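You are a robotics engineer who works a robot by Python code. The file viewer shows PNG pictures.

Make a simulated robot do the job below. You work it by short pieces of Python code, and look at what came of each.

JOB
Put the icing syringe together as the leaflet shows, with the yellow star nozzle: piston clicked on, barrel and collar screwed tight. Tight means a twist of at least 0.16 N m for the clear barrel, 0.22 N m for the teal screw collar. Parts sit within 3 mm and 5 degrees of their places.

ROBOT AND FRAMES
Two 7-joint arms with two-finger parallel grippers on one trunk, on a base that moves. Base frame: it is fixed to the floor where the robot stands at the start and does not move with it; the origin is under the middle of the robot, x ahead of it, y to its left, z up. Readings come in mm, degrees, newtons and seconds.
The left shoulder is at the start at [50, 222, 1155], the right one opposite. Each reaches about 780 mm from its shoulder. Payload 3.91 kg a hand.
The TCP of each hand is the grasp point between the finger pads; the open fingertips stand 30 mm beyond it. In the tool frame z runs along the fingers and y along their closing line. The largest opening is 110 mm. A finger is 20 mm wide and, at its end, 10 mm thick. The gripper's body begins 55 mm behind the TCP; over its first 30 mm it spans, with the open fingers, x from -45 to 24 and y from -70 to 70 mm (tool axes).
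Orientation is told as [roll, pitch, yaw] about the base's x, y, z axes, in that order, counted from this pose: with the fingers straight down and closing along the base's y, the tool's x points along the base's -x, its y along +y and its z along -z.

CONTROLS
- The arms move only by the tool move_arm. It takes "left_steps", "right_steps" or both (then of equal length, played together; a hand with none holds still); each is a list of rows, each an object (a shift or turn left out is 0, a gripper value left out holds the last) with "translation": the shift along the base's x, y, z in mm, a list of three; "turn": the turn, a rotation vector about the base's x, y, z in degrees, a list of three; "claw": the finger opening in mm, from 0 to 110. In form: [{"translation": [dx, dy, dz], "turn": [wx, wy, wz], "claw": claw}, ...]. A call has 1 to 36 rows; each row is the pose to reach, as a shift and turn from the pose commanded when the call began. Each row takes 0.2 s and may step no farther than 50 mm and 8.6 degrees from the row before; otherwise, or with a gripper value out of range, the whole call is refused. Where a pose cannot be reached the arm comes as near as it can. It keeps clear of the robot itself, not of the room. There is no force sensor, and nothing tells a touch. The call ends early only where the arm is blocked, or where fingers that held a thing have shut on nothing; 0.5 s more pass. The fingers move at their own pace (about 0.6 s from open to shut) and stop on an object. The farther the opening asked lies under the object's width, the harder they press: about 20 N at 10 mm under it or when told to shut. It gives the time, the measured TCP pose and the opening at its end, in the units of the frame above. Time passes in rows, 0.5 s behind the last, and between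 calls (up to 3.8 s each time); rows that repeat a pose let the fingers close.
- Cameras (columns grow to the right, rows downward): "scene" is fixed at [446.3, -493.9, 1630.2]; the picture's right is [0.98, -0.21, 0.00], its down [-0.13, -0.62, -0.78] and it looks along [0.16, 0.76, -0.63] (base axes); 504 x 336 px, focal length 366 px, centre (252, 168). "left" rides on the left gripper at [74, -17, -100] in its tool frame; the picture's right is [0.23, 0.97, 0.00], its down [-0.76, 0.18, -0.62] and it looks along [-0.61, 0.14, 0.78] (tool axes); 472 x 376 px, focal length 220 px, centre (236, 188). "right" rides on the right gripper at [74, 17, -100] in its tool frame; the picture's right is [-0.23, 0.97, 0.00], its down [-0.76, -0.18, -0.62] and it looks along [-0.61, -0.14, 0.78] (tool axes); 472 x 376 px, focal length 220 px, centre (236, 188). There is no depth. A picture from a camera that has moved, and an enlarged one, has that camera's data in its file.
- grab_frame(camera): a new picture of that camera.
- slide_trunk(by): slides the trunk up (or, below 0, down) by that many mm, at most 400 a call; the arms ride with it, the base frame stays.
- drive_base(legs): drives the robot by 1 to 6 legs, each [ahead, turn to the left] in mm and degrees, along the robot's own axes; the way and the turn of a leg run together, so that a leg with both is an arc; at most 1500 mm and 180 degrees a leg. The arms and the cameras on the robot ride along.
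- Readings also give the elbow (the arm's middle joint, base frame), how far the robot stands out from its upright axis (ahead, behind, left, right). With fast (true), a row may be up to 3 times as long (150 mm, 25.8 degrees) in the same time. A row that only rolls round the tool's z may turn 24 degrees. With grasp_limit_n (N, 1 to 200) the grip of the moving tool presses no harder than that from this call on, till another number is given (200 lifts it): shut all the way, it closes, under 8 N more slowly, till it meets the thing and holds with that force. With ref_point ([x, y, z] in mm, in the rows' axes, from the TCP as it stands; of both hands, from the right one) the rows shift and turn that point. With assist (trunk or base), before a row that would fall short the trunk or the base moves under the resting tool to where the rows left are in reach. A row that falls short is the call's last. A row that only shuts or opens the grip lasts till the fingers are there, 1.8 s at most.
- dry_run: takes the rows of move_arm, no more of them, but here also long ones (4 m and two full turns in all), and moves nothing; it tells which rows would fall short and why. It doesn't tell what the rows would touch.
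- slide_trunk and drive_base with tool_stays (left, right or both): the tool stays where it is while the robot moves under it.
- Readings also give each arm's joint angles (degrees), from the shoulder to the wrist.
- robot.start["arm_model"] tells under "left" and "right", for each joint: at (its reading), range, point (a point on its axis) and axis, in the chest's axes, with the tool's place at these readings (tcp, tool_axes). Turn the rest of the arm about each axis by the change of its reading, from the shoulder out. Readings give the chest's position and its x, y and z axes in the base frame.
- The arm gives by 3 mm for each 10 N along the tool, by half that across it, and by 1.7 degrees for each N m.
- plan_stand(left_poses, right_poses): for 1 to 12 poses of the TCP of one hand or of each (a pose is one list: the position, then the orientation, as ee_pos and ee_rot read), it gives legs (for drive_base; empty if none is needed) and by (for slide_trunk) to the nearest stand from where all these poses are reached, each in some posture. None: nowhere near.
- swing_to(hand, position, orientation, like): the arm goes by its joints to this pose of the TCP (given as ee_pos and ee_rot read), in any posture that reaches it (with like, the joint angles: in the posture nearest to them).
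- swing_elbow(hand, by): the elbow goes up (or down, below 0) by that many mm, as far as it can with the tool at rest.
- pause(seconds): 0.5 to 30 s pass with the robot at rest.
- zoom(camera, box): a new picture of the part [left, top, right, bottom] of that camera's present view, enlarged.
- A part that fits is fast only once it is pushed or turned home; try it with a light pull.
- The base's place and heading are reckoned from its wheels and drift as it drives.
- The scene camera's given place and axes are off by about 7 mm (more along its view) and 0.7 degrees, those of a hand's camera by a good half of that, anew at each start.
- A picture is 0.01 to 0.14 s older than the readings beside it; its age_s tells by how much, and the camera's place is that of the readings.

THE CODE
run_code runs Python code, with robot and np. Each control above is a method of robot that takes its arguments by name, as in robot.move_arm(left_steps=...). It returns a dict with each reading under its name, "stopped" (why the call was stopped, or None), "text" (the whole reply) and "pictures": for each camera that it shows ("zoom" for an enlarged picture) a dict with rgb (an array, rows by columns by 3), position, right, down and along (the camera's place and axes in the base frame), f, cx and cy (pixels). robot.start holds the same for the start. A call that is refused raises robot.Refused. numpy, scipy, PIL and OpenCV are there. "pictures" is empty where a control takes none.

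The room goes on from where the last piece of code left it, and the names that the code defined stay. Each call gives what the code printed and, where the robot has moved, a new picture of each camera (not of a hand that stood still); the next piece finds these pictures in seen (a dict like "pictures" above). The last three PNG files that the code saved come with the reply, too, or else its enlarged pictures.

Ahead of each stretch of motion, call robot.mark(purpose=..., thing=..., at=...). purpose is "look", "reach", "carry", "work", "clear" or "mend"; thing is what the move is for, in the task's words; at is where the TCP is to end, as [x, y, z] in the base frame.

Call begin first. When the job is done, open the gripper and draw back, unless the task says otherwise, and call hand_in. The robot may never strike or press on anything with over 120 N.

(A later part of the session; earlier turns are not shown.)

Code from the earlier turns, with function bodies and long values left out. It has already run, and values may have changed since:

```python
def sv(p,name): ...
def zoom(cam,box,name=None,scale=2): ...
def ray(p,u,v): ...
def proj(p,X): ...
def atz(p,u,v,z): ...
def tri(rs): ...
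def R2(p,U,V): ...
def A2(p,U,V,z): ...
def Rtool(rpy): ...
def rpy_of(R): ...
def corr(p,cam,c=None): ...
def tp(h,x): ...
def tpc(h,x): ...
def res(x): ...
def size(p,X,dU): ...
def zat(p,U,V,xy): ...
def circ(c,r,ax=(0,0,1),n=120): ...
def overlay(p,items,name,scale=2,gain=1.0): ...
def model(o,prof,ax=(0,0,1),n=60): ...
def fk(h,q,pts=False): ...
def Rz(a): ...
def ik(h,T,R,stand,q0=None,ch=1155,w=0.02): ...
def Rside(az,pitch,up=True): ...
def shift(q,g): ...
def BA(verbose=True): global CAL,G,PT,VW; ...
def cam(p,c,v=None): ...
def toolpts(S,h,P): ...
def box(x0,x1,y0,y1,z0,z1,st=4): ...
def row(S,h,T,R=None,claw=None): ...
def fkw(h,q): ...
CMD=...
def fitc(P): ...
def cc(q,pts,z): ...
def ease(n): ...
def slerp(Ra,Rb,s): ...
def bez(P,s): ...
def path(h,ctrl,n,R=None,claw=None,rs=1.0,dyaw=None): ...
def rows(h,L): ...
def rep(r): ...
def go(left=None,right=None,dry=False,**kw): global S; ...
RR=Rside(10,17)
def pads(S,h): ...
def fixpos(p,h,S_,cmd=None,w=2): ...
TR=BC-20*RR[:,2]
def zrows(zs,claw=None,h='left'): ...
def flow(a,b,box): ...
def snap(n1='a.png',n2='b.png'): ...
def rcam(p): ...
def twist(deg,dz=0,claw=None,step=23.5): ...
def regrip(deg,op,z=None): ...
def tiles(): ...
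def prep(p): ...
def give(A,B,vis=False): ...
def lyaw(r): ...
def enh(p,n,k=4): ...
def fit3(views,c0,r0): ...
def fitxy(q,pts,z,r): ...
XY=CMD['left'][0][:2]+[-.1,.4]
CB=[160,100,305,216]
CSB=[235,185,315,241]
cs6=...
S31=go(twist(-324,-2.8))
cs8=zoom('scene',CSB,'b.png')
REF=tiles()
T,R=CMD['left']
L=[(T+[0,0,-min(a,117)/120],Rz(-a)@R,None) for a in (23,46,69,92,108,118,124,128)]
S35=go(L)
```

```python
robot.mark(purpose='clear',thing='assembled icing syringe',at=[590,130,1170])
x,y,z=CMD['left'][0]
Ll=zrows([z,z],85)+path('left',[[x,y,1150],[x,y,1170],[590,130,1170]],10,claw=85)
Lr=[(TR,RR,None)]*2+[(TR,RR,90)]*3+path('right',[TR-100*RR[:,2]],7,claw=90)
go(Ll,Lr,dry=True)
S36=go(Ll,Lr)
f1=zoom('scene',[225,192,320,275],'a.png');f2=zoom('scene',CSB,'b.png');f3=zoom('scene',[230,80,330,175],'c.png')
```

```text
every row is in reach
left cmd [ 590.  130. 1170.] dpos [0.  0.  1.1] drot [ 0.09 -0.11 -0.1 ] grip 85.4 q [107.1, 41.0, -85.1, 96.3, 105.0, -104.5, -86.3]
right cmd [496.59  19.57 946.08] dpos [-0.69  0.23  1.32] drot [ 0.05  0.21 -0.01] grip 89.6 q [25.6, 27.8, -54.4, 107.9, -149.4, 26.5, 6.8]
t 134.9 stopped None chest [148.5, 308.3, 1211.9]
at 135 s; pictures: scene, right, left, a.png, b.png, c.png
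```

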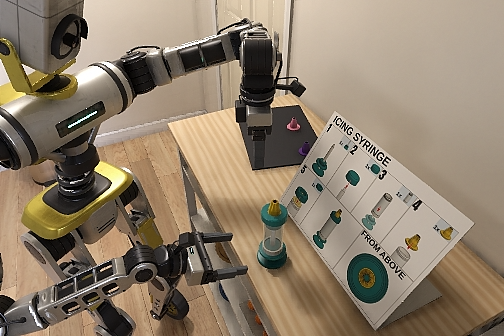

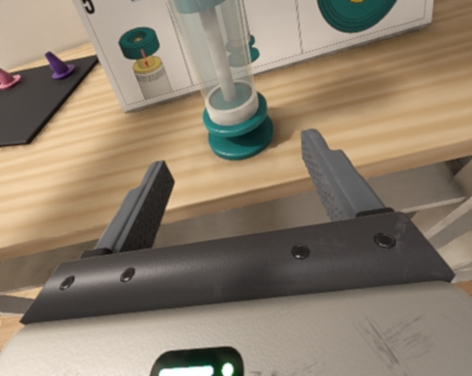

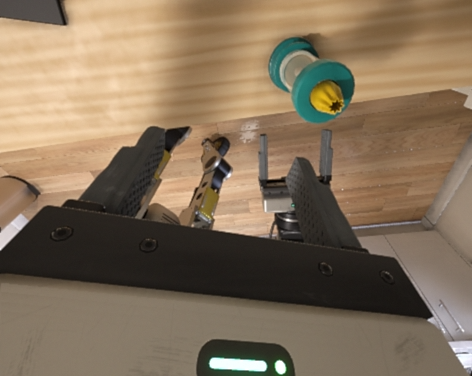

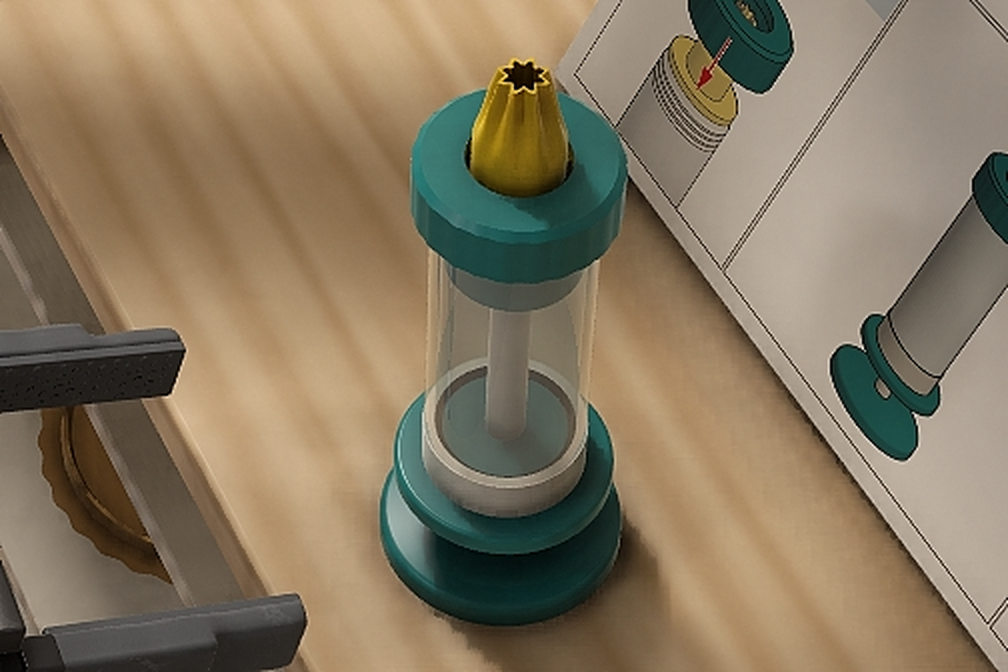

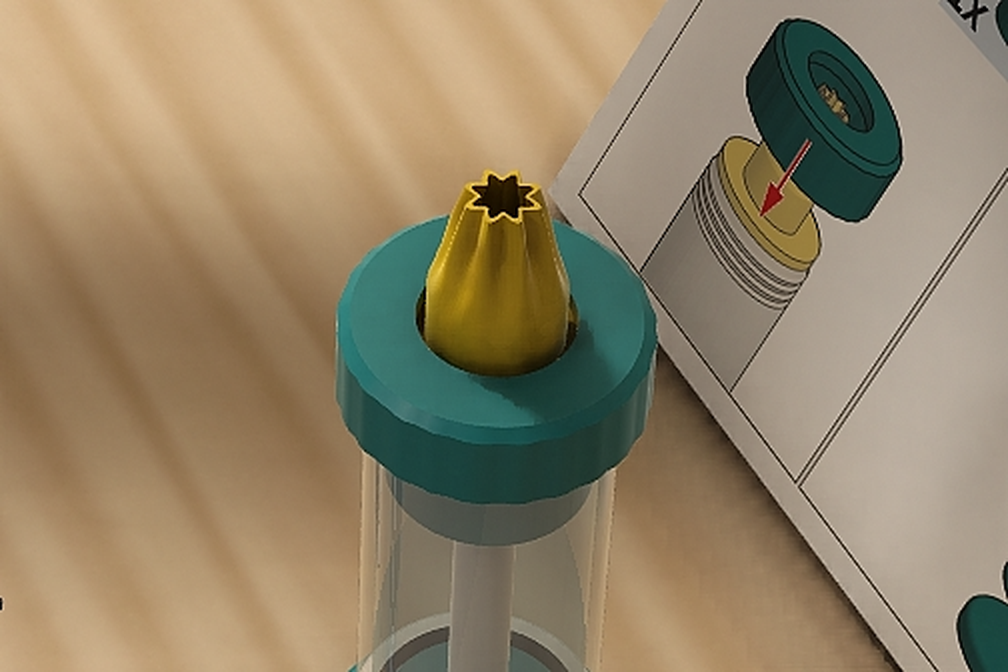

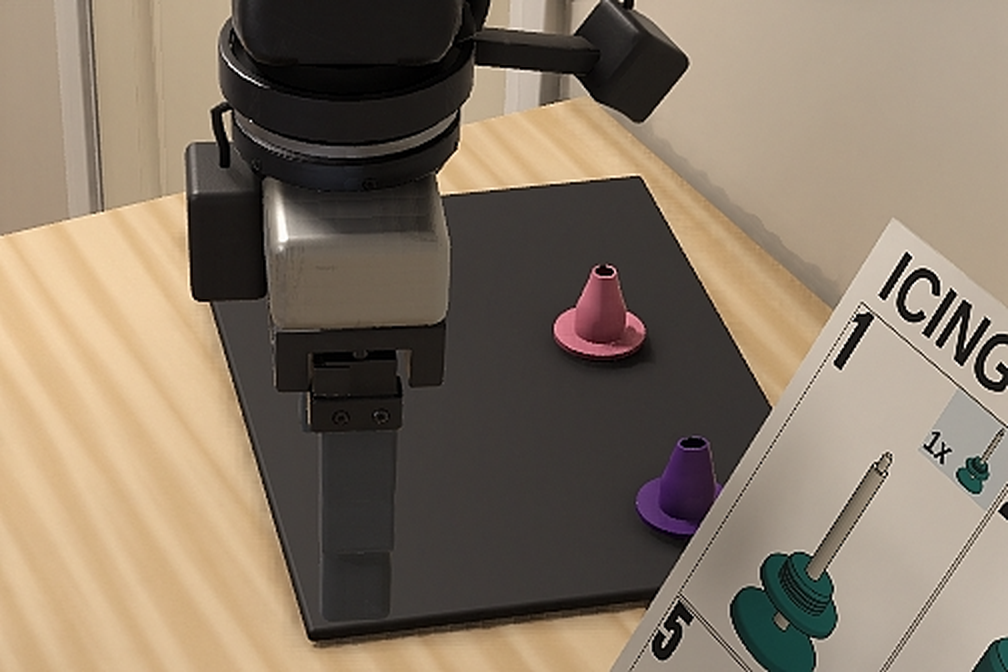

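Request:
hand_in()

```text
Handed in.
```

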